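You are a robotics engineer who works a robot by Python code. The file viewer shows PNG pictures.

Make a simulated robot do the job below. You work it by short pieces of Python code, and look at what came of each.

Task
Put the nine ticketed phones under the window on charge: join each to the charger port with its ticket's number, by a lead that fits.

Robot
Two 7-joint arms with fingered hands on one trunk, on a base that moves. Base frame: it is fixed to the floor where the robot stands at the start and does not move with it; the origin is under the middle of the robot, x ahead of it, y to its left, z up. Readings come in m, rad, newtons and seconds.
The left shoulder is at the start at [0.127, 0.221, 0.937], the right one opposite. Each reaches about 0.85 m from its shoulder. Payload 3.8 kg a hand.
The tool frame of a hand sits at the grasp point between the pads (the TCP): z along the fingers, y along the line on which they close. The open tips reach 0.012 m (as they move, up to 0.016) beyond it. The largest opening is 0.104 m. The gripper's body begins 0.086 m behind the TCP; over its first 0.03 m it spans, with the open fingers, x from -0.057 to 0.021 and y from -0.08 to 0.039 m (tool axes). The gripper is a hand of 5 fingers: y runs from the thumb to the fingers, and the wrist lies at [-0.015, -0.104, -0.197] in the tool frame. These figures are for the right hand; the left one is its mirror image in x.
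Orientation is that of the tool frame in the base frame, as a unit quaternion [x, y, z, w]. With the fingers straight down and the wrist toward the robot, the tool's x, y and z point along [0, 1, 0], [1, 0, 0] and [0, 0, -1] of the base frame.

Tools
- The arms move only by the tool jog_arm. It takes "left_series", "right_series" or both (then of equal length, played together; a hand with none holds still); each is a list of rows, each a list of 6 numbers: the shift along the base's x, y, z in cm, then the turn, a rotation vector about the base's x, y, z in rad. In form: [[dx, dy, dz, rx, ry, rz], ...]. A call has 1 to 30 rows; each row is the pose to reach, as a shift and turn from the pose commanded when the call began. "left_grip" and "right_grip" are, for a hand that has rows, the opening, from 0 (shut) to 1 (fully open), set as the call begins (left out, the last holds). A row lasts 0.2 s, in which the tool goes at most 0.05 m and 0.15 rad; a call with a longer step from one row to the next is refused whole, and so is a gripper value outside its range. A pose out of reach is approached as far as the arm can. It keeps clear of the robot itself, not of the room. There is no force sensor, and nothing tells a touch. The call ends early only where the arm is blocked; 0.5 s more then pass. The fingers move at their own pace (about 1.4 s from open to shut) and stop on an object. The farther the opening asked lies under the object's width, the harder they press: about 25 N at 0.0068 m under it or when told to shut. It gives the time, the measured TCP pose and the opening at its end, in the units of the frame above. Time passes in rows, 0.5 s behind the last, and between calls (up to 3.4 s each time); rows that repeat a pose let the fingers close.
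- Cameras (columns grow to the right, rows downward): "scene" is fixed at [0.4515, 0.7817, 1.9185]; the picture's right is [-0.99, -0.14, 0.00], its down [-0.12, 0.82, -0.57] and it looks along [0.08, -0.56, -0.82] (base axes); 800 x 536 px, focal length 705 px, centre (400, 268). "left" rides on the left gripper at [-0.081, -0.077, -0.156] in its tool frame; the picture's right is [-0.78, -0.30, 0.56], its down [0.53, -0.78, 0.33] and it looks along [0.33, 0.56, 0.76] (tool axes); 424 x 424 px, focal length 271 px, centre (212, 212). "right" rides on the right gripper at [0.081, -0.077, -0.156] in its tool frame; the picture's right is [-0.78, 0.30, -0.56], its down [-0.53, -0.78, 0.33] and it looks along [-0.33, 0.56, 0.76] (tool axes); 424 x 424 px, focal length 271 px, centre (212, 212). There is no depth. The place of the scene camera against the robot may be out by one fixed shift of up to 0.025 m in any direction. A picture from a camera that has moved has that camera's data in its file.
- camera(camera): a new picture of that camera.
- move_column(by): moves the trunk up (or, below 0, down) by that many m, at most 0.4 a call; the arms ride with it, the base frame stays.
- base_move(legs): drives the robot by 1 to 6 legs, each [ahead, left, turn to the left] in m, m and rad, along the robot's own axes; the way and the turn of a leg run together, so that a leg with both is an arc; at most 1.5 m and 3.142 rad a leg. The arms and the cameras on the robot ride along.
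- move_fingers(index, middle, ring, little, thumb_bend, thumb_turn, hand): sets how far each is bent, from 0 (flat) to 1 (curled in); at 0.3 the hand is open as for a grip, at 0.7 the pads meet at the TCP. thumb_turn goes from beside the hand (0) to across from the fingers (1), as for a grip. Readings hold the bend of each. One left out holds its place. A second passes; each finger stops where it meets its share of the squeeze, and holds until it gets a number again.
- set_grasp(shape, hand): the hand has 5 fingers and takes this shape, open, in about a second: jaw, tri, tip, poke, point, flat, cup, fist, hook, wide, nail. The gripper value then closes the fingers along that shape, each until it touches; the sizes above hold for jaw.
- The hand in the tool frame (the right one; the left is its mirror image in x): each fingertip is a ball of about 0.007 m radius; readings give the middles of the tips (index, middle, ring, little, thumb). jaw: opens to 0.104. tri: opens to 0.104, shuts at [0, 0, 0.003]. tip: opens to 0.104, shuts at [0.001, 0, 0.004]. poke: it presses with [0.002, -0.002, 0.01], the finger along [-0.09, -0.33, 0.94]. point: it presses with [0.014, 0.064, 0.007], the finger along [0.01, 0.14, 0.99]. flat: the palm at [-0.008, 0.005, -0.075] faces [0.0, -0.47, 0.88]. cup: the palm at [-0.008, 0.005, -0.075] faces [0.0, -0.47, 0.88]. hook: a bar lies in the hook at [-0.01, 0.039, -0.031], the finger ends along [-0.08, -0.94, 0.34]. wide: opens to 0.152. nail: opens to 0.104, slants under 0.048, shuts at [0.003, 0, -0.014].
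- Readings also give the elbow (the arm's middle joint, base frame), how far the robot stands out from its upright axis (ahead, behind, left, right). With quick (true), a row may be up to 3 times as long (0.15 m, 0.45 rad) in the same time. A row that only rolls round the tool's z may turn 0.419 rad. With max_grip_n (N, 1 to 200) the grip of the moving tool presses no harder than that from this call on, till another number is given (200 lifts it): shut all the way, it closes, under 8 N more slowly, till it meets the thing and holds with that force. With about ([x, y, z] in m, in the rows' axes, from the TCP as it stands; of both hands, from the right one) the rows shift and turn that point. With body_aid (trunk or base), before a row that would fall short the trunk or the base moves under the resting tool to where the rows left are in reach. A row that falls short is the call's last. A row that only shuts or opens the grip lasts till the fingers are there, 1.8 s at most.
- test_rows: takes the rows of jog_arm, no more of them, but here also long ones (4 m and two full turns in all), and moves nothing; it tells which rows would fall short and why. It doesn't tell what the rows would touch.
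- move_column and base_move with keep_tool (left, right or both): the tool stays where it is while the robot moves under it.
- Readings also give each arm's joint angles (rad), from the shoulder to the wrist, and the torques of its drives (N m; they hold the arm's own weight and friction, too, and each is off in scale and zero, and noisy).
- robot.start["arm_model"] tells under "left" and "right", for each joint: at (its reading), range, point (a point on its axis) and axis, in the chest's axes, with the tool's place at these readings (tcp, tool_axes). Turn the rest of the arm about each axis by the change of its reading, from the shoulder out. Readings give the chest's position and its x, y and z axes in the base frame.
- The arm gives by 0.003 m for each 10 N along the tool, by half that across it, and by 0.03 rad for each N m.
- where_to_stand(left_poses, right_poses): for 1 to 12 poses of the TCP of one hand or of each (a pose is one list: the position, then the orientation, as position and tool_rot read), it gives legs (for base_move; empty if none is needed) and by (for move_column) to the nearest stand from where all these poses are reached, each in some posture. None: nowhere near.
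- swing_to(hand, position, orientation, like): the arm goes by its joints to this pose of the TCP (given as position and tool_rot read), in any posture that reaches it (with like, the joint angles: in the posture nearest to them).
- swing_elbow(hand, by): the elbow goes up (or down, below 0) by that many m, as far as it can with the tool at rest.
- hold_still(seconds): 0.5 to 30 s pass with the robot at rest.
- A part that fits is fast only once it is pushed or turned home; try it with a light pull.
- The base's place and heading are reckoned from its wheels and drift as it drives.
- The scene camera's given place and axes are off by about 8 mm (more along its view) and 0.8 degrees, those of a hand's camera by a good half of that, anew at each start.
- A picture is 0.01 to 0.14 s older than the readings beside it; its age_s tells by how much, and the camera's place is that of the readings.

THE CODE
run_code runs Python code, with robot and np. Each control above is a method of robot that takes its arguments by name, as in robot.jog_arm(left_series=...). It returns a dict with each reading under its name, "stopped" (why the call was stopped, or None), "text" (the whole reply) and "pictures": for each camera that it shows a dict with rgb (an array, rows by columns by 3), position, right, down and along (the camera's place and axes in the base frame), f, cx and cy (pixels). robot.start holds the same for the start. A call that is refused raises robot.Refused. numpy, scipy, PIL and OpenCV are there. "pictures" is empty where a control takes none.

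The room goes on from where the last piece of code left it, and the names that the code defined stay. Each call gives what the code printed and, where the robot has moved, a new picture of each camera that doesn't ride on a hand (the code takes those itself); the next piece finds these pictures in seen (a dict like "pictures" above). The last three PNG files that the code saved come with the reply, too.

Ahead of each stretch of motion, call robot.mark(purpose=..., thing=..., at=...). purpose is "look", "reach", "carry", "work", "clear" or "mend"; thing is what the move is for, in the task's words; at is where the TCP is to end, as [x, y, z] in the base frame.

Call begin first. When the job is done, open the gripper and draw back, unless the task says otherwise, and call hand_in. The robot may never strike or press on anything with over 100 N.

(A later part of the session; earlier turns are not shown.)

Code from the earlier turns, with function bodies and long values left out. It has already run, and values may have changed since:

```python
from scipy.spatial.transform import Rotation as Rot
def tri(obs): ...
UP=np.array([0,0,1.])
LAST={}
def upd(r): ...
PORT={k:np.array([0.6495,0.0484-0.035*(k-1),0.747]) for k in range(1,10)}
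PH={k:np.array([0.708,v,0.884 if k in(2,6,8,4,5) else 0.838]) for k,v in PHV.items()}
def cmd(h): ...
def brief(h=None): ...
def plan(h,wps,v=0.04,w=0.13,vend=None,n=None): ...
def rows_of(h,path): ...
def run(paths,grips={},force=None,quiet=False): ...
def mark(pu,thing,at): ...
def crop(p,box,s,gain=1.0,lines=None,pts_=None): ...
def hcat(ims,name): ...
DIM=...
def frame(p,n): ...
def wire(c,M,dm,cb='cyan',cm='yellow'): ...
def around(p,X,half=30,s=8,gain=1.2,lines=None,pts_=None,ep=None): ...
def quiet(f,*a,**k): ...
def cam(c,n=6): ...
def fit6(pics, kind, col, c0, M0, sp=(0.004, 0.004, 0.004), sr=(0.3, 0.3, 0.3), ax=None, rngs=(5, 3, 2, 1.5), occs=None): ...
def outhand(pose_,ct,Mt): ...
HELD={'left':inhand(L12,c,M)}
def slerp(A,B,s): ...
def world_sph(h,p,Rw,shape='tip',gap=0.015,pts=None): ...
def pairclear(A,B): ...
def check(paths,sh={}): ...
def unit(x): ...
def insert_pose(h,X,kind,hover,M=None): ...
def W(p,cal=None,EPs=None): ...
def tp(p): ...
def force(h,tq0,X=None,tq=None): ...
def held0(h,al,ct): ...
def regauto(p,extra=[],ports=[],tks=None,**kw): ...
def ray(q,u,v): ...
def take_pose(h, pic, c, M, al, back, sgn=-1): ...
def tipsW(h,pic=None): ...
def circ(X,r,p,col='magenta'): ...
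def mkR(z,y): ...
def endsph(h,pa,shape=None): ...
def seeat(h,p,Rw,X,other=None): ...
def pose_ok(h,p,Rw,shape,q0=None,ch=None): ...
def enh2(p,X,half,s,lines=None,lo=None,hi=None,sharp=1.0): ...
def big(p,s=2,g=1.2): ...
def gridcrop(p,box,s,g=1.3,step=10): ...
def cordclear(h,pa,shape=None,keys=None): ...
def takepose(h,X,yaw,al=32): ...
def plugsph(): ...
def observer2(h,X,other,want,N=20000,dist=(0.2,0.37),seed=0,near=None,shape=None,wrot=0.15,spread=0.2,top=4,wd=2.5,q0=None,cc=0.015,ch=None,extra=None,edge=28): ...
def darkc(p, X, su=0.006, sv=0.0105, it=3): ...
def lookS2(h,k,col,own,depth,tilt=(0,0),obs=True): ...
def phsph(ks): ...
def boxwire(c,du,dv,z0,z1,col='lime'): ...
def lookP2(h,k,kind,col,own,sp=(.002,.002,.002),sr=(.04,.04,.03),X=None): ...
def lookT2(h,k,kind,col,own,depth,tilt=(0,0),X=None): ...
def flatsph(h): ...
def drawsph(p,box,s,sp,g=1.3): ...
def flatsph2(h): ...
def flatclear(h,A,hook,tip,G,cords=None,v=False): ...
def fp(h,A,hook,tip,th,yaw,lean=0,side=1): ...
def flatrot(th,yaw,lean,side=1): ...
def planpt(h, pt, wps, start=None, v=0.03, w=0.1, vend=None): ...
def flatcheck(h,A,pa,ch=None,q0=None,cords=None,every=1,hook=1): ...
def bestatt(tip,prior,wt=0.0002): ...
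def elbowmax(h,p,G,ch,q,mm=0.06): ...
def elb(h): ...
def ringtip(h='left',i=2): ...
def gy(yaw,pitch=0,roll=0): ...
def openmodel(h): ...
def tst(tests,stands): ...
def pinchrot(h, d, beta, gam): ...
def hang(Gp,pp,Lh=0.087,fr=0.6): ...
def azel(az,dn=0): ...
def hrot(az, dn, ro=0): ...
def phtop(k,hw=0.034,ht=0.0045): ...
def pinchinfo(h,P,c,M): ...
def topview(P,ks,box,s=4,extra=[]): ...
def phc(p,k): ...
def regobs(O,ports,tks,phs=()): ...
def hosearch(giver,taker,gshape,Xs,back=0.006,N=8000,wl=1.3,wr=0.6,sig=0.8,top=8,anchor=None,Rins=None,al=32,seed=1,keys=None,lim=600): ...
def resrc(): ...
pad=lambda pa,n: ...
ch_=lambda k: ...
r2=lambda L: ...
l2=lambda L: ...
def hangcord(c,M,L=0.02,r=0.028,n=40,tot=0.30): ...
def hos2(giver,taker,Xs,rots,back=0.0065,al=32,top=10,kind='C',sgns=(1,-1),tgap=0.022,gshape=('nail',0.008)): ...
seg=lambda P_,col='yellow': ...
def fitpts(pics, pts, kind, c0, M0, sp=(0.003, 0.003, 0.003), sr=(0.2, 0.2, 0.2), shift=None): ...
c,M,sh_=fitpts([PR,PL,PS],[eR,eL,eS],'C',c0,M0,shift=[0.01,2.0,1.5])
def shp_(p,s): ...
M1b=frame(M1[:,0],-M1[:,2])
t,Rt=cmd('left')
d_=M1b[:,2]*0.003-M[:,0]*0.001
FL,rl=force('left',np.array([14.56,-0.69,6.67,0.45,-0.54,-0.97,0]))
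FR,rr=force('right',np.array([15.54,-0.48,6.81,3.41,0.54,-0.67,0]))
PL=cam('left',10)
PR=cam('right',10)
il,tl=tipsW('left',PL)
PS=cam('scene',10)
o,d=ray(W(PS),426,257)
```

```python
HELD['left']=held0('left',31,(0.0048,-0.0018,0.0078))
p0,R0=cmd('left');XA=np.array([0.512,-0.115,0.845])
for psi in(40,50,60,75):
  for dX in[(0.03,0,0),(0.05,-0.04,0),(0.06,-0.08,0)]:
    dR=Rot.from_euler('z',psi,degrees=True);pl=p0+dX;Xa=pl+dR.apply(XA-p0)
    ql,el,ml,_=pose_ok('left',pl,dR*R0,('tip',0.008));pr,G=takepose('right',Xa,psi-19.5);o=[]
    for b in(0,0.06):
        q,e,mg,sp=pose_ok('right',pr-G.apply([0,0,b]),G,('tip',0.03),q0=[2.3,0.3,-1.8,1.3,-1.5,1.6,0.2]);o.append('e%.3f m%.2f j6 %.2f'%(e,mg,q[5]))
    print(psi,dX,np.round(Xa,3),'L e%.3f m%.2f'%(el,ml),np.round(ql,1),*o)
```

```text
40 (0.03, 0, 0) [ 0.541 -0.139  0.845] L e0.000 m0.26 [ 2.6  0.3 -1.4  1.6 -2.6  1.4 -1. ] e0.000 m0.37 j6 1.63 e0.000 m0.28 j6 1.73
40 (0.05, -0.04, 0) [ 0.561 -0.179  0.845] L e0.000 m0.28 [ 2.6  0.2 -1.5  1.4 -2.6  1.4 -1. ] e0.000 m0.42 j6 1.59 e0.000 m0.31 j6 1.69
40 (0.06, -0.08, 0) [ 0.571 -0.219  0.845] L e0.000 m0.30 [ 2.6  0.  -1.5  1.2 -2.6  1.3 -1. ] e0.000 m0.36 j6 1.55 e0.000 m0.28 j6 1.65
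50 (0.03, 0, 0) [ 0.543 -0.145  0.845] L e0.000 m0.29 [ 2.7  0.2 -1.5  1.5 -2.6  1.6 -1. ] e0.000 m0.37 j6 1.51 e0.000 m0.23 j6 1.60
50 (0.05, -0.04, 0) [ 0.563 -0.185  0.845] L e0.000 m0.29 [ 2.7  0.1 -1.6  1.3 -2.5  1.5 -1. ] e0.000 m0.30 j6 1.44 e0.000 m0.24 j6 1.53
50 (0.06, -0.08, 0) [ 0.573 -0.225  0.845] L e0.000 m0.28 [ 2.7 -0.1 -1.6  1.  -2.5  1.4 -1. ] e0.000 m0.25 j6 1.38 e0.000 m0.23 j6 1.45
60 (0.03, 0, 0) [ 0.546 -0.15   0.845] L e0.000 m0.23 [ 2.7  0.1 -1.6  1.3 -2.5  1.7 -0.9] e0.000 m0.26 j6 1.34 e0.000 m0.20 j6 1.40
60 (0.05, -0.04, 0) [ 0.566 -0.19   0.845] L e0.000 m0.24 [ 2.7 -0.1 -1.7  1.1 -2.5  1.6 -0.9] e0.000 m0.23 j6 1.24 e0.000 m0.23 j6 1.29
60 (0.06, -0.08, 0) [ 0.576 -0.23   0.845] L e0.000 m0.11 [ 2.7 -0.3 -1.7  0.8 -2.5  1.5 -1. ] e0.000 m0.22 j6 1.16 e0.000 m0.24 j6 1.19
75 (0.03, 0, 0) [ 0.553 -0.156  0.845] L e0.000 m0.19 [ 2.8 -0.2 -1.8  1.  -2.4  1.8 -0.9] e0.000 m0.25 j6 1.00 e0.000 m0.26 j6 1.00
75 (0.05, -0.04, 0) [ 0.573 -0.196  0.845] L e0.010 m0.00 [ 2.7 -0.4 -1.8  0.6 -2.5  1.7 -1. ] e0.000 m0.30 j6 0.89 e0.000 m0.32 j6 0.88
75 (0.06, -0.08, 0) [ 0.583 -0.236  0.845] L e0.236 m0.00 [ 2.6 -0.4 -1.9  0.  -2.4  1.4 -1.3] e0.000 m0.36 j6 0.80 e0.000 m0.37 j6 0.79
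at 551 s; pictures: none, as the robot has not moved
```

```python
psi=45;dR=Rot.from_euler('z',psi,degrees=True);pl=p0+np.array([0.03,-0.005,0]);Xa=pl+dR.apply(XA-p0)
pr,G=takepose('right',Xa,psi-19.5);zr=G.apply([0,0,1]);t,Rt=cmd('right');z0=Rt.apply([0,0,1])
paR=[(t,Rt)]*2+plan('right',[(t-z0*0.04,Rt),((0.53,-0.24,1.08),slerp(Rt,G,0.35)),((0.495,-0.22,0.95),slerp(Rt,G,0.85)),(pr-zr*0.075,G)],vend=0.02)
paL=[(p0,R0)]*5+plan('left',[(pl,dR*R0)],w=0.07)
check({'left':paL,'right':paR},{'right':('nail',0.03)})
n=max(len(paL),len(paR));print(robot.test_rows(left_series=rows_of('left',pad(paL,n+2)),right_series=rows_of('right',pad(paR,n)+[(pr-zr*0.04,G),(pr,G)]))['text'][:200])
line=(np.array([Xa+UP*z for z in np.arange(0,0.35,0.01)]),np.full(35,0.003));print([round(pairclear(world_sph('right',*pp,'nail',0.03),line),3) for pp in paR],pairclear(world_sph('right',*paR[-1],'tip',0.104),line))
```

```text
left n 18 err 0.0000 margin 0.22 |j6| 0.88 body ((0.2294, 6, 'wall'), 17) fingers ((0.2133, 0, 'wall'), 17) q [ 2.6   0.26 -1.45  1.5  -2.61  1.51 -1.02]
right n 18 err 0.0000 margin 0.10 |j6| 0.34 body ((0.1374, 8, 'table'), 17) fingers ((0.167, 3, 'table'), 17) q [ 2.03  0.67 -1.45  2.29 -2.6   1.9  -0.3 ]
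between (0.0082, 0)
every row is in reach
left fingertips at the last pose, as now bent (base frame): [[0.6, 0.009, 1.212], [0.535, 0.013, 1.222], [0.524, 0.023, 1.211], [0.517, 0.029, 1.203], [0.591, -0.007, 1.199]]
rig
[-0.006, -0.006, 0.008, 0.044, 0.067, 0.081, 0.09, 0.096, 0.096, 0.095, 0.094, 0.092, 0.089, 0.086, 0.083, 0.074, 0.068, 0.067] 0.0743
at 551 s; pictures: scene
```

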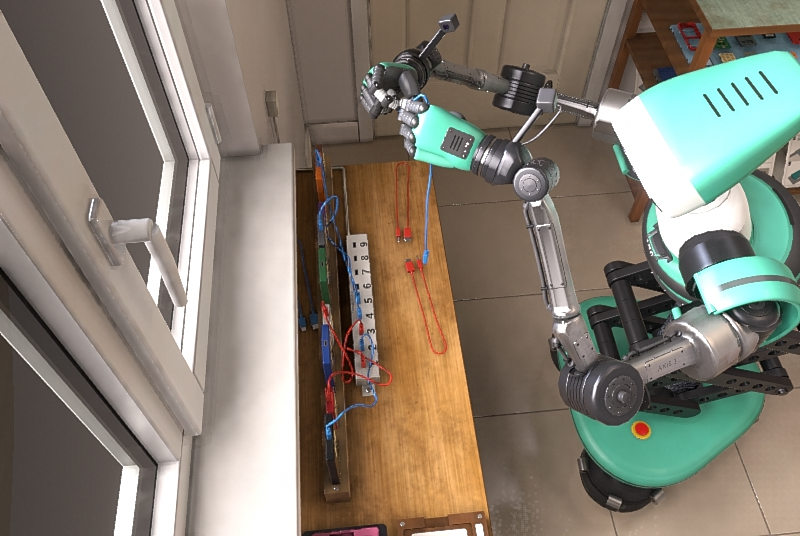

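```python
mark('reach','charger plug of the lead for phone 6',pr)
run({'left':paL,'right':paR},{'right':0.25})
upd(robot.set_grasp(shape='tip',hand='right'))
PL=cam('left',10);PR=cam('right',10);PS=cam('scene',10)
hcat([big(PL,2,1.4),big(PR,2,1.4)],'a.png')
```

```text
left at [ 0.5753 -0.1331  1.2087] off mm [1.1 0.7 0.5] mrad [1. 2. 3.] gap 0.0 idx [-0.0021  0.0082  0.0048] thb [ 0.0007 -0.0138  0.0041] q [ 2.43  0.23 -1.24  1.51 -2.79  1.58 -1.16] tq [13.79  2.04  7.29 -2.1  -1.22 -0.59  0.04]
right at [ 0.4832 -0.1747  0.8834] off mm [-1.1 -0.6 -1.3] mrad [-5. -3.  0.] gap 0.0258 idx [ 0.0013  0.0201 -0.0122] thb [ 0.0012 -0.0205 -0.0151] q [ 2.08  0.68 -1.49  2.3  -2.57  1.9  -0.27] tq [10.84 -0.96  6.73  0.05 -0.71  0.1  -0.11]
at 557 s; pictures: scene, a.png
```

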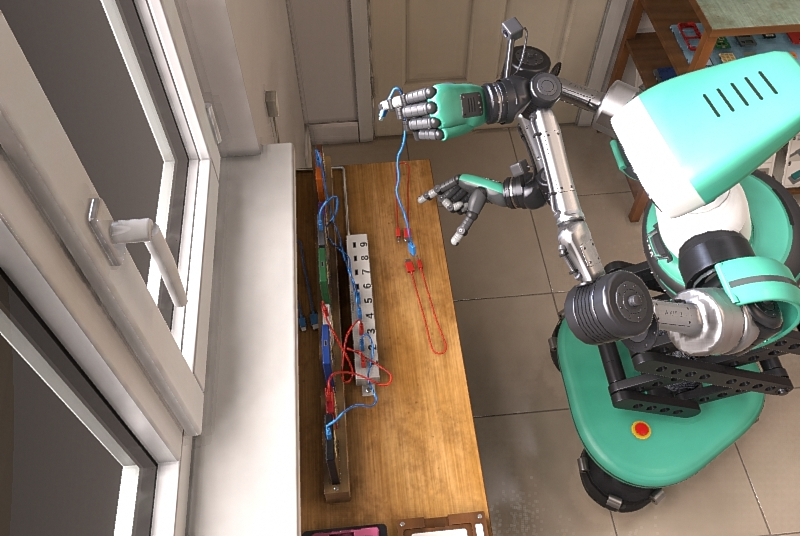

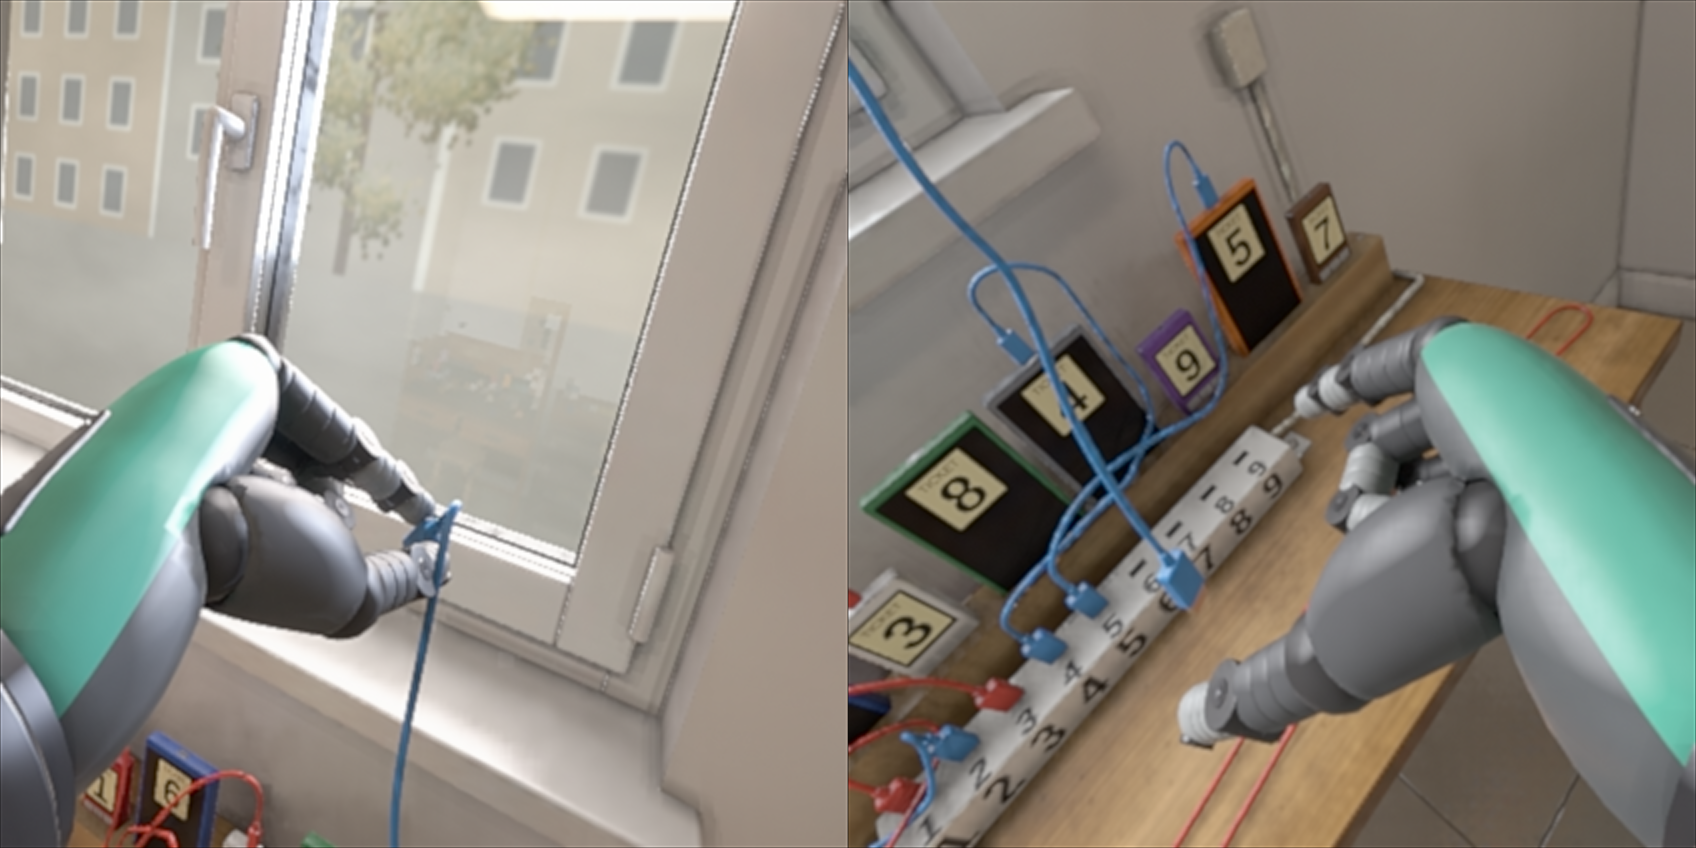

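```python
PL=cam('left',14);PR=cam('right',10);PS=cam('scene',12)
c0,M0=outhand(tp(PL),*HELD['left']);il,tl=tipsW('left',PL)
hcat([enh2(PL,c0,26,12,wire(c0,M0,DIM['C'])+circ(il,.007,PL)+circ(tl,.007,PL),sharp=0.5),enh2(PL,c0,26,12,sharp=0.5),around(PS,c0,21,15,1.2,wire(c0,M0,DIM['C'])+circ(il,.007,PS)+circ(tl,.007,PS))],'a.png')
hcat([gridcrop(PR,(140,265,195,320),12),gridcrop(PS,(395,228,428,261),20)],'b.png');print(LAST['left_bend'],LAST['left_fingertips'])
```

```text
[0.64, 0.97, 0.99, 1.0, 0.68, 1.0] [[-0.0021, 0.0082, 0.0048], [0.0083, -0.0028, -0.054], [0.0251, -0.0063, -0.0612], [0.0368, -0.0065, -0.067], [0.0007, -0.0138, 0.0041]]
at 560 s; pictures: a.png, b.png
```

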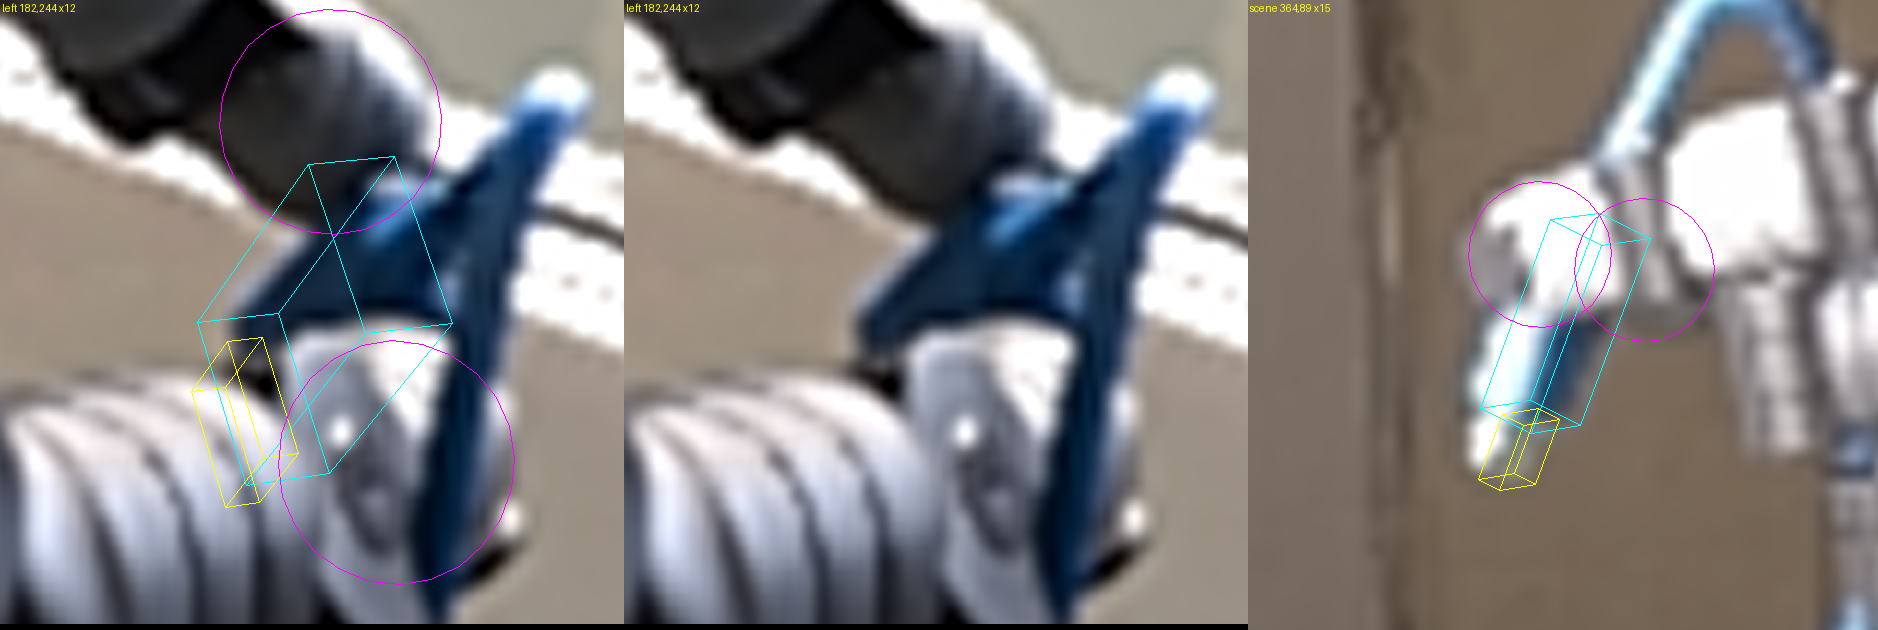

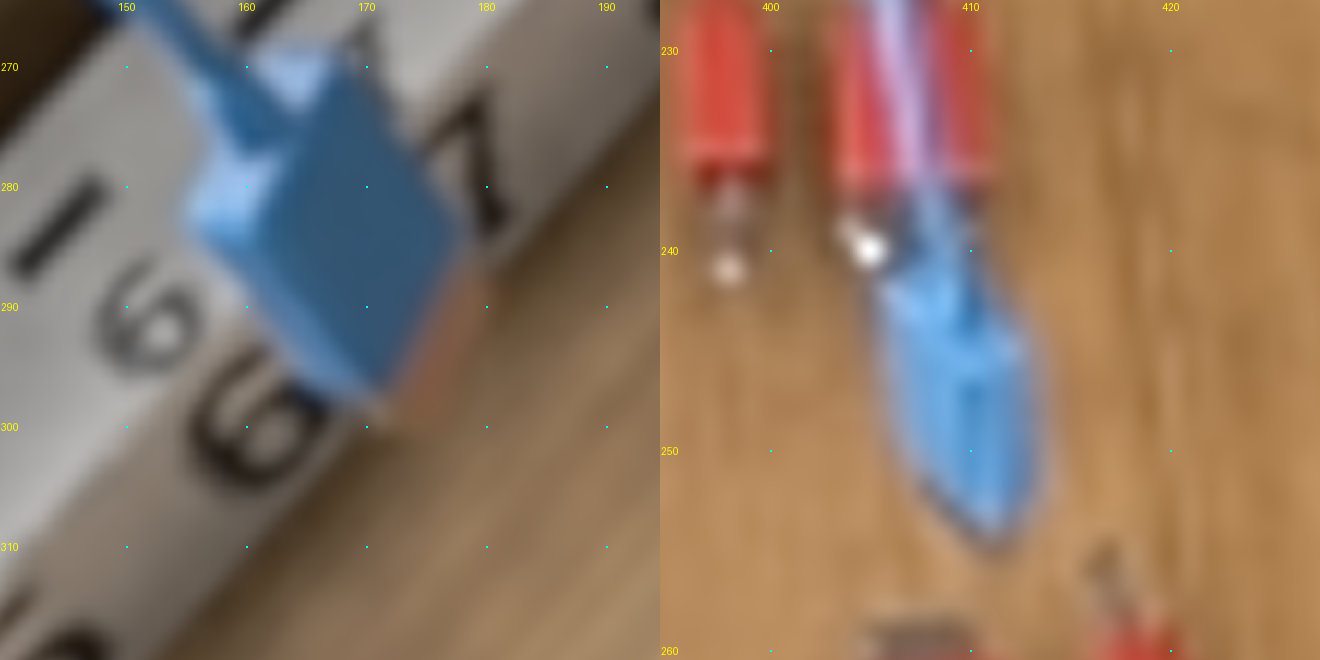

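```python
quiet(regauto,PR,ports=[8,9],tks=[8,9,5,3,7])
X0,r_=tri([(W(PR),166.3,283.3),(W(PS),409.6,246.5)]);print(X0,r_)
res=[]
for yw in(15,30,45):
    c,M,E,x=fit6([PR,PS],'A','blue',X0,frame(-UP,-azel(yw)),sp=(.003,)*3,sr=(.3,.2,.2),rngs=(4,3,2,1.5));print(c,M[:,0],'yaw %.1f'%np.degrees(np.arctan2(-M[1,2],-M[0,2])));res.append((c,M,E))
c,M,E=res[1]
hcat([around(PR,c,25,12,1.4,wire(c,M,DIM['A']),None,E[0]),around(PS,c,15,20,1.3,wire(c,M,DIM['A']),None,E[1])],'a.png')
```

```text
[ 0.5397 -0.1463  0.8413] [array([-0. , -0.8]), array([0.2, 0.3])]
[ 0.54   -0.1464  0.84  ] [-0.0695  0.1563 -0.9853] yaw 26.4
[ 0.54   -0.1464  0.84  ] [-0.0682  0.1546 -0.9856] yaw 26.6
[ 0.54   -0.1464  0.84  ] [-0.071   0.1582 -0.9848] yaw 26.9
at 560 s; pictures: a.png
```

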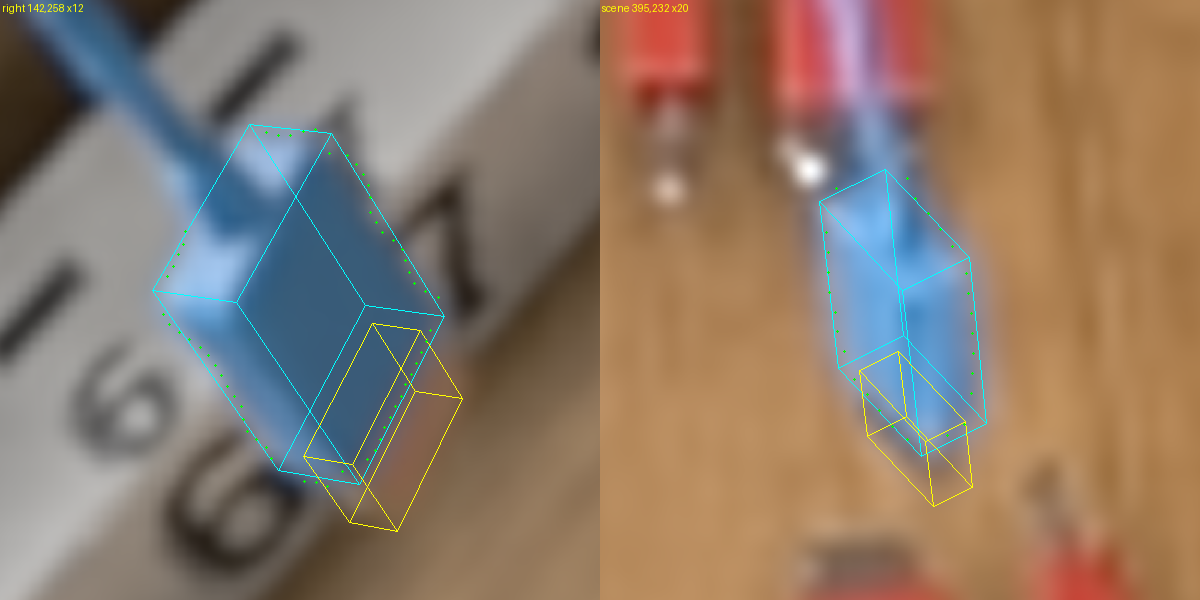

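```python
pt,Gt=take_pose('right',PR,c,M,32,0.0055,sgn=1);zr=Gt.apply([0,0,1])
paR=plan('right',[(pt-zr*0.035,Gt),(pt,Gt)],v=0.018,vend=0.007);check({'right':paR},{'right':('tip',0.03)})
tx=robot.test_rows(right_series=rows_of('right',paR))['text'];print(tx[:100])
if tx.startswith('every'):
    run({'right':[cmd('right')]+paR},{'right':0.29})
    P=cam('right',12);S_=cam('scene',12);quiet(regauto,P,ports=[8,9],tks=[8,9,5,3,7])
    c,M,E,x=fit6([P,S_],'A','blue',c,M,sp=(.002,)*3,sr=(.1,.1,.1),rngs=(4,3,2,1.5));pinchinfo('right',P,c,M);i_,t_=tipsW('right',P)
    hcat([around(P,c,30,10,1.4,wire(c,M,DIM['A']),None,E[0]),around(S_,c,20,15,1.3,wire(c,M,DIM['A'])+circ(i_,.007,S_)+circ(t_,.007,S_),None,E[1])],'a.png')
```

```text
right n 6 err 0.0000 margin 0.20 |j6| 1.57 body ((0.0983, 8, 'table'), 5) fingers ((0.1081, 0, 'charger'), 5) q [ 2.23  0.62 -1.73  2.09 -2.45  1.57 -0.07]
between (0.092, 0)
every row is in reach
right fingertips at the last pose, as now bent (base frame): [[0.598, -0.062, 
right at [ 0.5401 -0.147   0.8485] off mm [2.4 0.9 0.2] mrad [-1.  4. -1.] gap 0.0314 idx [-0.0005  0.0226  0.0049] thb [-0.0005 -0.0233  0.0029] q [ 2.03  0.63 -1.53  2.09 -2.56  1.66 -0.2 ] tq [12.93 -1.14  7.98  1.06 -0.82  0.13 -0.03]
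c [ 0.5411 -0.147   0.8404] axis [-0.0468  0.0921 -0.9946] in hand [-0.0064 -0.0004  0.005 ] alpha 31.5 pinch (along,width,thick) [-5.6  0.4 -2.1] y [ 0.071  0.997 -0.01 ]
at 566 s; pictures: scene, a.png
```

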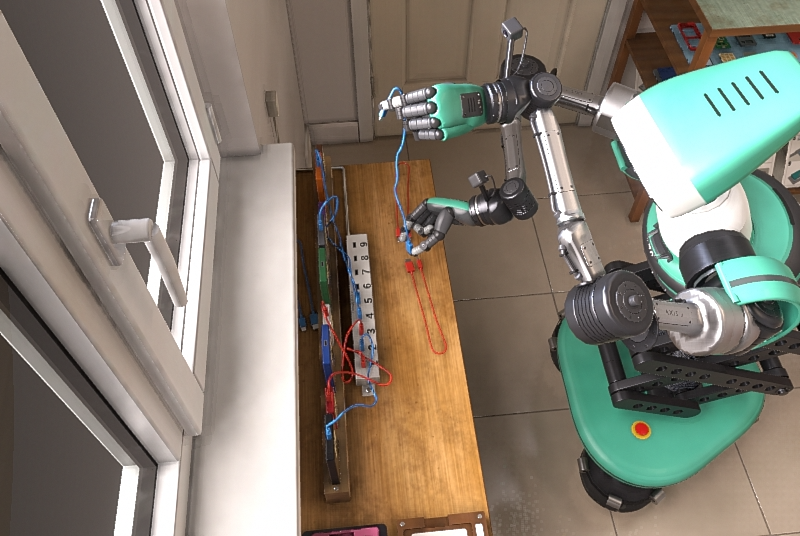

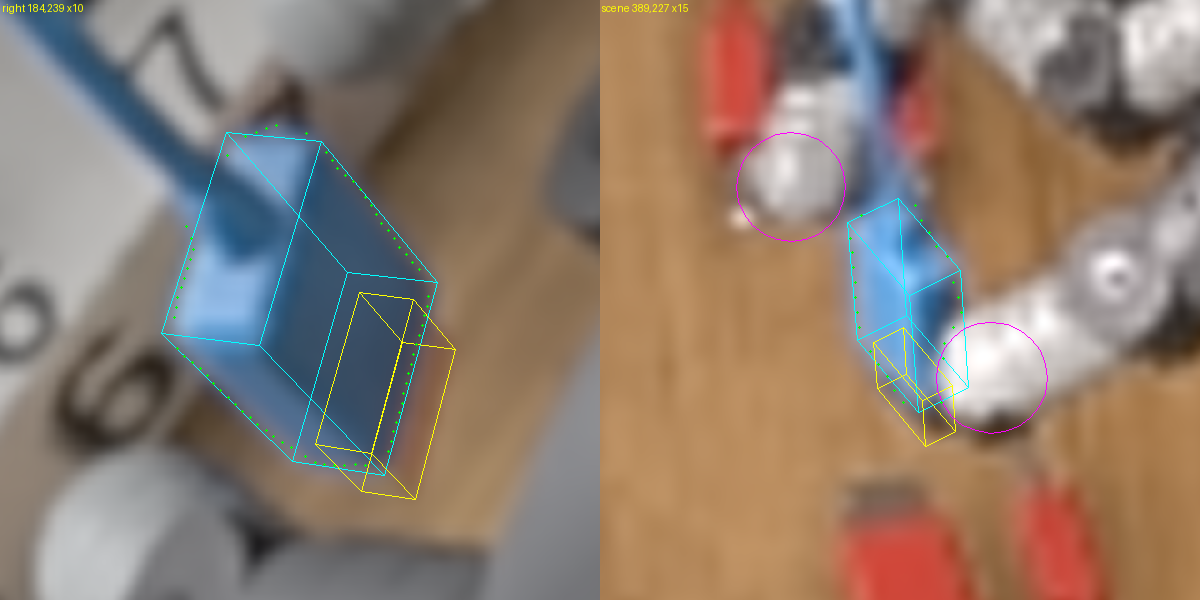

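```python
t,Rt=cmd('right')
run({'right':[(t+M[:,2]*0.0013,Rt)]*3},{'right':0},force=12)
P=cam('right',12);S_=cam('scene',12);quiet(regauto,P,ports=[8,9],tks=[8,9,5,3,7])
c,M,E,x=fit6([P,S_],'A','blue',c,M,sp=(.002,)*3,sr=(.1,.1,.1),rngs=(4,3,2,1.5));pinchinfo('right',P,c,M);i_,t_=tipsW('right',P)
hcat([around(P,c,30,10,1.4,wire(c,M,DIM['A']),None,E[0]),around(S_,c,20,15,1.3,wire(c,M,DIM['A'])+circ(i_,.007,S_)+circ(t_,.007,S_),None,E[1])],'a.png');brief('left')
```

```text
right at [ 0.5391 -0.1492  0.849 ] off mm [ 2.5 -0.7  0.7] mrad [-1.  2. -1.] gap 0.0116 idx [0.001  0.0141 0.005 ] thb [ 0.     -0.0151  0.0025] q [ 2.03  0.63 -1.53  2.09 -2.56  1.66 -0.19] tq [12.43 -1.54  7.81  0.78 -0.81  0.1  -0.03]
c [ 0.5416 -0.1467  0.8403] axis [-0.0823  0.1531 -0.9848] in hand [-0.005  -0.0003  0.007 ] alpha 31.2 pinch (along,width,thick) [-6.4 -0.2 -0.1] y [0.    0.998 0.063]
left at [ 0.5749 -0.1329  1.2082] off mm [ 0.7  0.9 -0. ] mrad [1. 4. 0.] gap 0.0 idx [-0.0021  0.0082  0.0048] thb [ 0.0007 -0.0138  0.0041] q [ 2.42  0.23 -1.24  1.51 -2.79  1.58 -1.16] tq [13.95  1.59  7.4  -2.47 -1.23 -0.45 -0.09]
at 567 s; pictures: scene, a.png
```

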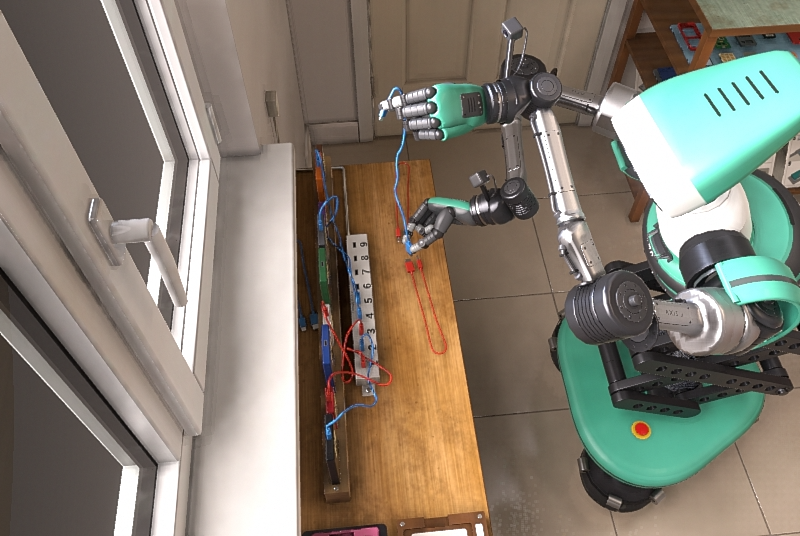

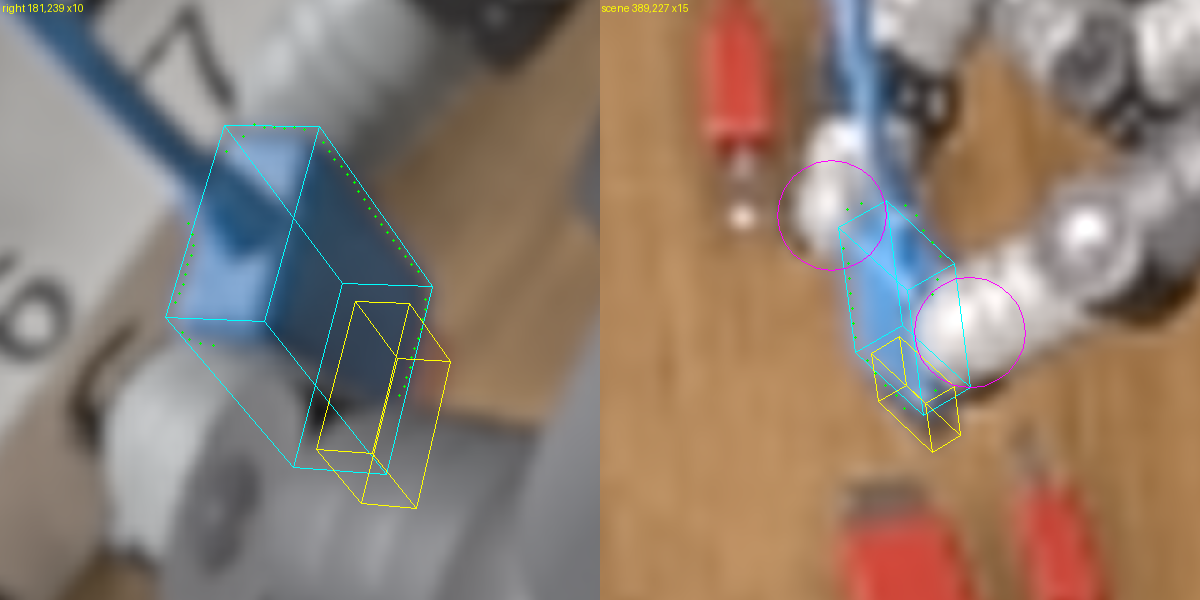

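```python
HELD['right']=held0('right',31,(0.005,-0.0006,0.0072))
X=PORT[6];ph,Gh=insert_pose('right',X,'A',0.005);t,Rt=cmd('right');p0,R0=cmd('left')
paR=plan('right',[(ph+np.array([-0.04,-0.004,0.018]),slerp(Rt,Gh,0.9)),(ph+np.array([-0.012,0,0.004]),Gh),(ph,Gh)],v=0.02,vend=0.008)
check({'right':paR});cordclear('right',paR)
oth=endsph('right',paR)
ob=observer2('left',X+UP*0.004,oth,unit([-0.52,0.77,0.37]),shape=('tip',0.008),N=30000,dist=(0.27,0.37),spread=0.06,cc=0.025,q0=np.array([1.2,1.1,-0.8,2.0,-2.6,0.4,-1.2]),wrot=0.15,near=(np.array([0.55,0.0,0.84]),mkR([0.45,-0.83,-0.3],[0.89,0.38,0.25])),top=6,lim=600,j6=0.25)
```

```text
right n 9 err 0.0000 margin 0.22 |j6| 1.66 body ((0.0158, 7, 'charger'), 8) fingers ((0.0242, 0, 'charger'), 8) q [ 2.21 -0.02 -2.05  1.24 -2.27  1.66  0.11]
between (0.1368, 0)
cords right (0.0134, 8, 3, [0.647, -0.092, 0.784])
cost 1.08 D 0.36 tcp [0.588 0.079 0.822] z [ 0.67 -0.7  -0.26] y [0.68 0.43 0.59] turn 23 cam [0.407 0.108 0.881] px [386. 355.] q [ 0.56  0.48 -0.08  1.98 -2.54  0.31 -2.31] cordlos 0.025
cost 1.12 D 0.36 tcp [ 0.478 -0.012  0.785] z [-0.28 -0.9  -0.32] y [ 0.96 -0.27 -0.08] turn 43 cam [0.446 0.123 0.918] px [201. 136.] q [ 1.12  1.05 -0.77  1.84 -1.    0.7  -2.73] cordlos 0.021
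cost 1.12 D 0.36 tcp [0.5   0.024 0.774] z [-0.2  -0.83 -0.52] y [ 0.98 -0.18 -0.09] turn 40 cam [0.454 0.125 0.932] px [255. 138.] q [ 1.42  1.17 -1.06  1.83 -1.11  0.67 -2.64] cordlos 0.020
cost 1.15 D 0.37 tcp [0.555 0.052 0.792] z [ 0.65 -0.71 -0.26] y [ 0.55  0.68 -0.48] turn 51 cam [0.453 0.124 0.939] px [312. 341.] q [ 1.01  0.99 -0.65  2.19 -2.68  1.06 -0.49] cordlos 0.020
cost 1.18 D 0.34 tcp [ 0.432 -0.022  0.776] z [-0.09 -0.99 -0.11] y [ 0.63  0.02 -0.77] turn 68 cam [0.46  0.12  0.903] px [340.  77.] q [ 1.31  1.26 -1.02  2.12 -1.28  0.69 -1.48] cordlos 0.020
cost 1.18 D 0.33 tcp [ 0.419 -0.045  0.782] z [-0.1  -0.99  0.09] y [ 0.52 -0.13 -0.84] turn 79 cam [0.463 0.117 0.876] px [346.  41.] q [ 1.23  1.22 -1.01  2.11 -1.07  0.63 -1.55] cordlos 0.021
[10200     4  9929  7560  1360] 947
at 567 s; pictures: none, as the robot has not moved
```

```python
cands=[(np.array([0.565,0.05,0.80]),mkR([0.6,-0.78,-0.16],[0.76,0.63,-0.2])),(np.array([0.555,0.06,0.80]),mkR([0.55,-0.82,-0.12],[0.78,0.57,-0.28])),(np.array([0.56,0.055,0.795]),mkR([0.52,-0.84,-0.15],[0.82,0.54,-0.15])),ob[3]]
for po,Ro in cands:
    seeat('left',po,Ro,X+UP*0.003,oth);seeat('left',po,Ro,X+UP*0.003,plugsph())
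    paL=plan('left',[((0.56,-0.02,1.03),slerp(R0,Ro,0.5)),((0.55,0.04,0.88),slerp(R0,Ro,0.9)),(po,Ro)],vend=0.02)
    pR=[(t,Rt)]*3+paR
    check({'left':paL,'right':pR});cordclear('left',paL)
    n=max(len(paL),len(pR));print(robot.test_rows(left_series=rows_of('left',pad(paL,n)),right_series=rows_of('right',pad(pR,n)))['text'][:60],max(np.linalg.norm(a[0]-b[0]) for a,b in zip(pad(paL,n),pad(pR,n))),np.linalg.norm(p0-t))
```

```text
cam [0.4333 0.1245 0.9193] D 0.37 px [298. 332.] own los 0.039 other los 0.0114
cam [0.4333 0.1245 0.9193] D 0.37 px [298. 332.] own los 0.039 other los 0.0155
left n 13 err 0.0529 margin 0.00 |j6| 0.69 body ((0.0318, 14, 'table'), 12) fingers ((0.0597, 0, 'charger'), 12) q [ 1.04  1.11 -0.82  2.14 -2.86  0.69 -0.39]
right n 13 err 0.0000 margin 0.24 |j6| 1.60 body ((0.0158, 7, 'charger'), 11) fingers ((0.0242, 0, 'charger'), 11) q [ 2.21 -0.02 -2.06  1.24 -2.26  1.66  0.12]
between (0.0197, 9)
cords left (0.0296, 12, 6, [0.6, 0.08, 0.77])
every row is in reach
left fingertips at the last pose, as n 0.3474610469992275 0.36224279588085245
cam [0.4327 0.1508 0.918 ] D 0.39 px [292. 319.] own los 0.036 other los 0.0151
cam [0.4327 0.1508 0.918 ] D 0.39 px [292. 319.] own los 0.036 other los 0.0143
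left n 13 err 0.0296 margin 0.00 |j6| 0.55 body ((0.0291, 14, 'table'), 12) fingers ((0.0661, 1, 'charger'), 12) q [ 1.05  1.21 -0.83  2.14 -2.86  0.55 -0.33]
right n 13 err 0.0000 margin 0.24 |j6| 1.60 body ((0.0158, 7, 'charger'), 11) fingers ((0.0242, 0, 'charger'), 11) q [ 2.21 -0.02 -2.06  1.24 -2.26  1.66  0.12]
between (0.0242, 9)
cords left (0.0366, 12, 1, [0.6, 0.08, 0.77])
every row is in reach
left fingertips at the last pose, as n 0.34746105931149357 0.36224279588085245
cam [0.4317 0.1415 0.9098] D 0.38 px [300. 314.] own los 0.040 other los 0.0152
cam [0.4317 0.1415 0.9098] D 0.38 px [300. 314.] own los 0.040 other los 0.0147
left n 13 err 0.0326 margin 0.00 |j6| 0.51 body ((0.0265, 14, 'table'), 12) fingers ((0.0599, 1, 'charger'), 12) q [ 0.79  1.05 -0.55  2.1  -2.86  0.51 -0.7 ]
right n 13 err 0.0000 margin 0.24 |j6| 1.60 body ((0.0158, 7, 'charger'), 11) fingers ((0.0242, 0, 'charger'), 11) q [ 2.21 -0.02 -2.06  1.24 -2.26  1.66  0.12]
between (0.0256, 9)
cords left (0.0291, 12, 6, [0.6, 0.087, 0.771])
every row is in reach
left fingertips at the last pose, as n 0.3473199542222918 0.36224279588085245
cam [0.4528 0.1245 0.9386] D 0.37 px [311. 341.] own los 0.044 other los 0.0091
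cam [0.4528 0.1245 0.9386] D 0.37 px [311. 341.] own los 0.044 other los 0.0141
left n 13 err 0.0000 margin 0.15 |j6| 0.91 body ((0.0308, 8, 'table'), 12) fingers ((0.0599, 1, 'table'), 12) q [ 1.73  1.19 -1.45  2.19 -2.66  0.91 -0.13]
right n 13 err 0.0000 margin 0.24 |j6| 1.60 body ((0.0158, 7, 'charger'), 11) fingers ((0.0242, 0, 'charger'), 11) q [ 2.21 -0.02 -2.06  1.24 -2.26  1.66  0.12]
between (0.019, 10)
cords left (0.0363, 12, 1, [0.6, 0.08, 0.77])
every row is in reach
left fingertips at the last pose, as n 0.34725960591250066 0.36224279588085245
at 567 s; pictures: scene
```

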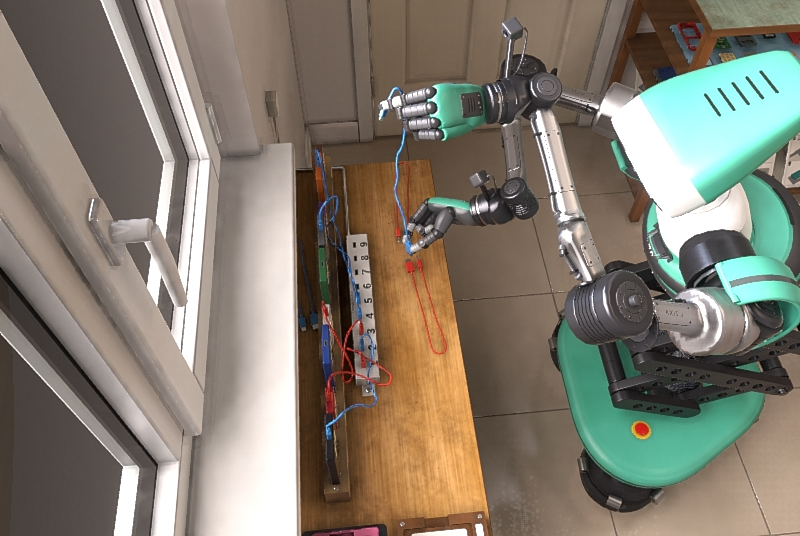

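```python
HELD['left']=held0('left',31,(0.0042,-0.002,0.009))
X=PH[6];ph,Gh=insert_pose('left',X,'C',0.008);print(ph)
paL=plan('left',[((0.59,-0.02,1.06),slerp(R0,Gh,0.6)),(ph+np.array([-0.035,-0.003,0.035]),Gh),(ph,Gh)],vend=0.01)
check({'left':paL});cordclear('left',paL);cordclear('left',[(ph-UP*0.017,Gh)],('tip',0.02));print(robot.test_rows(left_series=rows_of('left',paL+[(ph-UP*0.02,Gh)]))['text'][:200])
oth=endsph('left',paL)
ob=observer2('right',X+UP*0.004,oth,unit([-0.56,-0.77,0.3]),shape=('tip',0.011),N=30000,dist=(0.25,0.36),spread=0.07,cc=0.03,wrot=0.15,near=(np.array([0.55,-0.1,0.88]),Rt),top=6,lim=600,j6=0.3)
```

```text
[0.7002 0.0736 0.9175]
left n 13 err 0.0000 margin 0.14 |j6| 1.56 body ((0.0319, 7, 'ph6'), 12) fingers ((0.0243, 0, 'ph6'), 12) q [ 2.36  0.39 -1.9   1.33 -2.35  1.56 -0.25]
between (0.0286, 6)
cords left (0.0409, 12, 3, [0.695, 0.028, 0.885])
cords left (0.0236, 0, 3, [0.695, 0.028, 0.885])
every row is in reach
left fingertips at the last pose, as now bent (base frame): [[0.67, 0.243, 0.897], [0.619, 0.219, 0.918], [0.605, 0.213, 0.907], [0.594, 0.21, 0.9], [0.673, 0.221, 0.895]]
cost 0.89 D 0.28 tcp [ 0.592 -0.026  0.832] z [ 0.3   0.9  -0.32] y [ 0.71 -0.43 -0.56] turn 38 cam [ 0.543 -0.129  0.988] px [ 35. 212.] q [ 1.91  0.52 -1.45  1.69 -2.21  0.88 -0.52] cordlos 0.025
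cost 0.90 D 0.28 tcp [ 0.595 -0.026  0.832] z [ 0.53  0.8  -0.29] y [ 0.46 -0.56 -0.69] turn 36 cam [ 0.535 -0.127  0.985] px [ 29. 283.] q [ 1.98  0.44 -1.49  1.69 -2.28  1.09 -0.06] cordlos 0.025
cost 0.90 D 0.26 tcp [0.587 0.002 0.839] z [ 0.27  0.94 -0.21] y [ 0.65 -0.34 -0.68] turn 46 cam [ 0.553 -0.124  0.982] px [ 53. 198.] q [ 1.88  0.48 -1.4   1.64 -2.13  0.83 -0.47] cordlos 0.024
cost 0.90 D 0.28 tcp [ 0.584 -0.028  0.841] z [ 0.2   0.92 -0.35] y [ 0.68 -0.38 -0.63] turn 43 cam [ 0.559 -0.134  1.   ] px [ 30. 198.] q [ 1.93  0.53 -1.4   1.64 -1.98  0.92 -0.7 ] cordlos 0.024
cost 0.91 D 0.26 tcp [ 0.58  -0.011  0.81 ] z [ 0.04  0.95 -0.32] y [ 0.86 -0.2  -0.46] turn 51 cam [ 0.548 -0.123  0.963] px [ 45. 127.] q [ 1.88  0.55 -1.49  1.61 -1.96  0.61 -1.01] cordlos 0.023
cost 0.91 D 0.26 tcp [ 0.57  -0.021  0.82 ] z [-0.12  0.91 -0.39] y [ 0.86 -0.1  -0.5 ] turn 59 cam [ 0.563 -0.124  0.982] px [52. 94.] q [ 1.91  0.54 -1.45  1.53 -1.6   0.73 -1.42] cordlos 0.023
[10357    17  5603  8950  1620] 3453
at 567 s; pictures: scene
```

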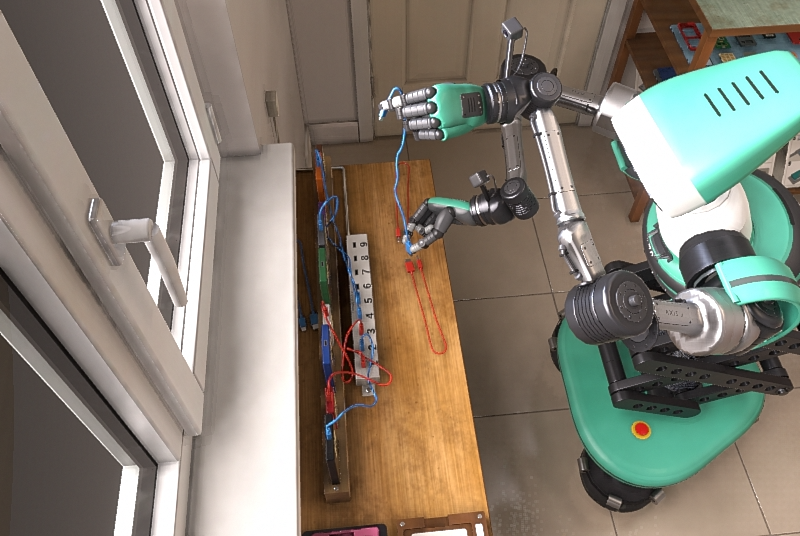

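```python
ob=observer2('right',X+UP*0.004,oth,unit([-0.56,-0.77,0.3]),shape=('tip',0.011),N=20000,dist=(0.31,0.35),spread=0.06,cc=0.035,wrot=0.15,near=(np.array([0.56,-0.12,0.86]),Rt),top=5,lim=600,j6=0.3,wd=0.5,edge=45)
po,Ro=ob[0]
pR=[(t,Rt)]*2+plan('right',[(po,Ro)],v=0.012,w=0.07)
check({'left':paL,'right':pR});cordclear('right',pR)
n=max(len(paL),len(pR));print(robot.test_rows(left_series=rows_of('left',pad(paL,n)),right_series=rows_of('right',pad(pR,n)))['text'][:60],[round(np.linalg.norm(a[0]-b[0]),3) for a,b in zip(pad(paL,n),pad(pR,n))])
```

```text
cost 0.29 D 0.34 tcp [ 0.594 -0.096  0.867] z [ 0.59  0.75 -0.29] y [ 0.57 -0.65 -0.51] turn 26 cam [ 0.504 -0.175  1.018] px [ 52. 319.] q [ 2.02  0.63 -1.5   1.88 -2.42  1.13 -0.13] cordlos 0.025
cost 0.30 D 0.35 tcp [ 0.606 -0.103  0.858] z [ 0.66  0.73 -0.17] y [ 0.59 -0.65 -0.49] turn 28 cam [ 0.494 -0.185  0.991] px [ 66. 340.] q [ 1.97  0.65 -1.56  1.9  -2.66  1.09  0.07] cordlos 0.023
cost 0.30 D 0.35 tcp [ 0.596 -0.103  0.867] z [ 0.61  0.73 -0.31] y [ 0.44 -0.64 -0.63] turn 30 cam [ 0.52  -0.188  1.023] px [ 51. 345.] q [ 2.03  0.62 -1.46  1.83 -2.27  1.19 -0.09] cordlos 0.024
cost 0.30 D 0.35 tcp [ 0.601 -0.094  0.868] z [ 0.61  0.76 -0.22] y [ 0.57 -0.61 -0.55] turn 29 cam [ 0.507 -0.182  1.011] px [ 69. 322.] q [ 1.98  0.64 -1.49  1.87 -2.47  1.08 -0.06] cordlos 0.024
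cost 0.30 D 0.35 tcp [ 0.616 -0.112  0.878] z [ 0.72  0.67 -0.2 ] y [ 0.58 -0.73 -0.36] turn 22 cam [ 0.489 -0.172  1.011] px [ 72. 364.] q [ 2.08  0.61 -1.64  1.88 -2.69  1.17  0.06] cordlos 0.026
[7311    0 2270 5746 1542] 3131
left n 13 err 0.0000 margin 0.14 |j6| 1.56 body ((0.0319, 7, 'ph6'), 12) fingers ((0.0243, 0, 'ph6'), 12) q [ 2.36  0.39 -1.9   1.33 -2.35  1.56 -0.25]
right n 13 err 0.0000 margin 0.33 |j6| 1.10 body ((0.0948, 7, 'charger'), 9) fingers ((0.0876, 0, 'ph8'), 9) q [ 2.08  0.64 -1.57  1.88 -2.4   1.1  -0.09]
between (0.0528, 5)
cords right (0.0599, 9, 0, [0.653, -0.106, 0.811])
every row is in reach
left fingertips at the last pose, as n [np.float64(0.348), np.float64(0.321), np.float64(0.294), np.float64(0.267), np.float64(0.242), np.float64(0.222), np.float64(0.211), np.float64(0.206), np.float64(0.202), np.float64(0.2), np.float64(0.202), np.float64(0.205), np.float64(0.206)]
at 567 s; pictures: scene
```

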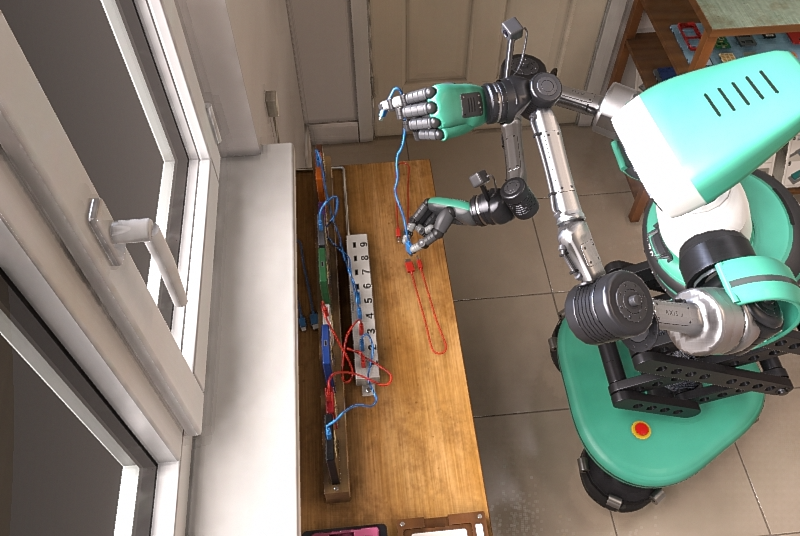

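```python
paL=plan('left',[((0.59,-0.02,1.06),slerp(R0,Gh,0.6)),(ph+np.array([-0.035,-0.003,0.035]),Gh),(ph+UP*0.004,Gh)],v=0.035,vend=0.01)
mark('carry','phone plug of the lead for phone 6 to phone 6',ph)
run({'left':paL,'right':pR})
PL=cam('left',10);PR=cam('right',10);PS=cam('scene',10)
hcat([big(PL,2,1.4),big(PR,2,1.4)],'a.png')
```

```text
left at [0.7001 0.0756 0.9205] off mm [-0.1  2.  -1. ] mrad [ 1. -0.  1.] gap 0.0 idx [-0.0026  0.0055  0.0031] thb [-0.0001 -0.0168  0.005 ] q [ 2.3   0.41 -1.8   1.34 -2.42  1.6  -0.3 ] tq [16.89  0.35  7.81 -2.39 -1.32  0.23 -0.03]
right at [ 0.5957 -0.0973  0.8673] off mm [ 1.4 -1.6  0.2] mrad [ 4. -3. -0.] gap 0.0146 idx [0.0007 0.0123 0.0043] thb [ 0.0003 -0.0125  0.002 ] q [ 1.91  0.63 -1.39  1.88 -2.46  1.17 -0.19] tq [13.68 -1.17  8.48  1.53 -0.69 -0.37 -0.05]
at 570 s; pictures: scene, a.png
```

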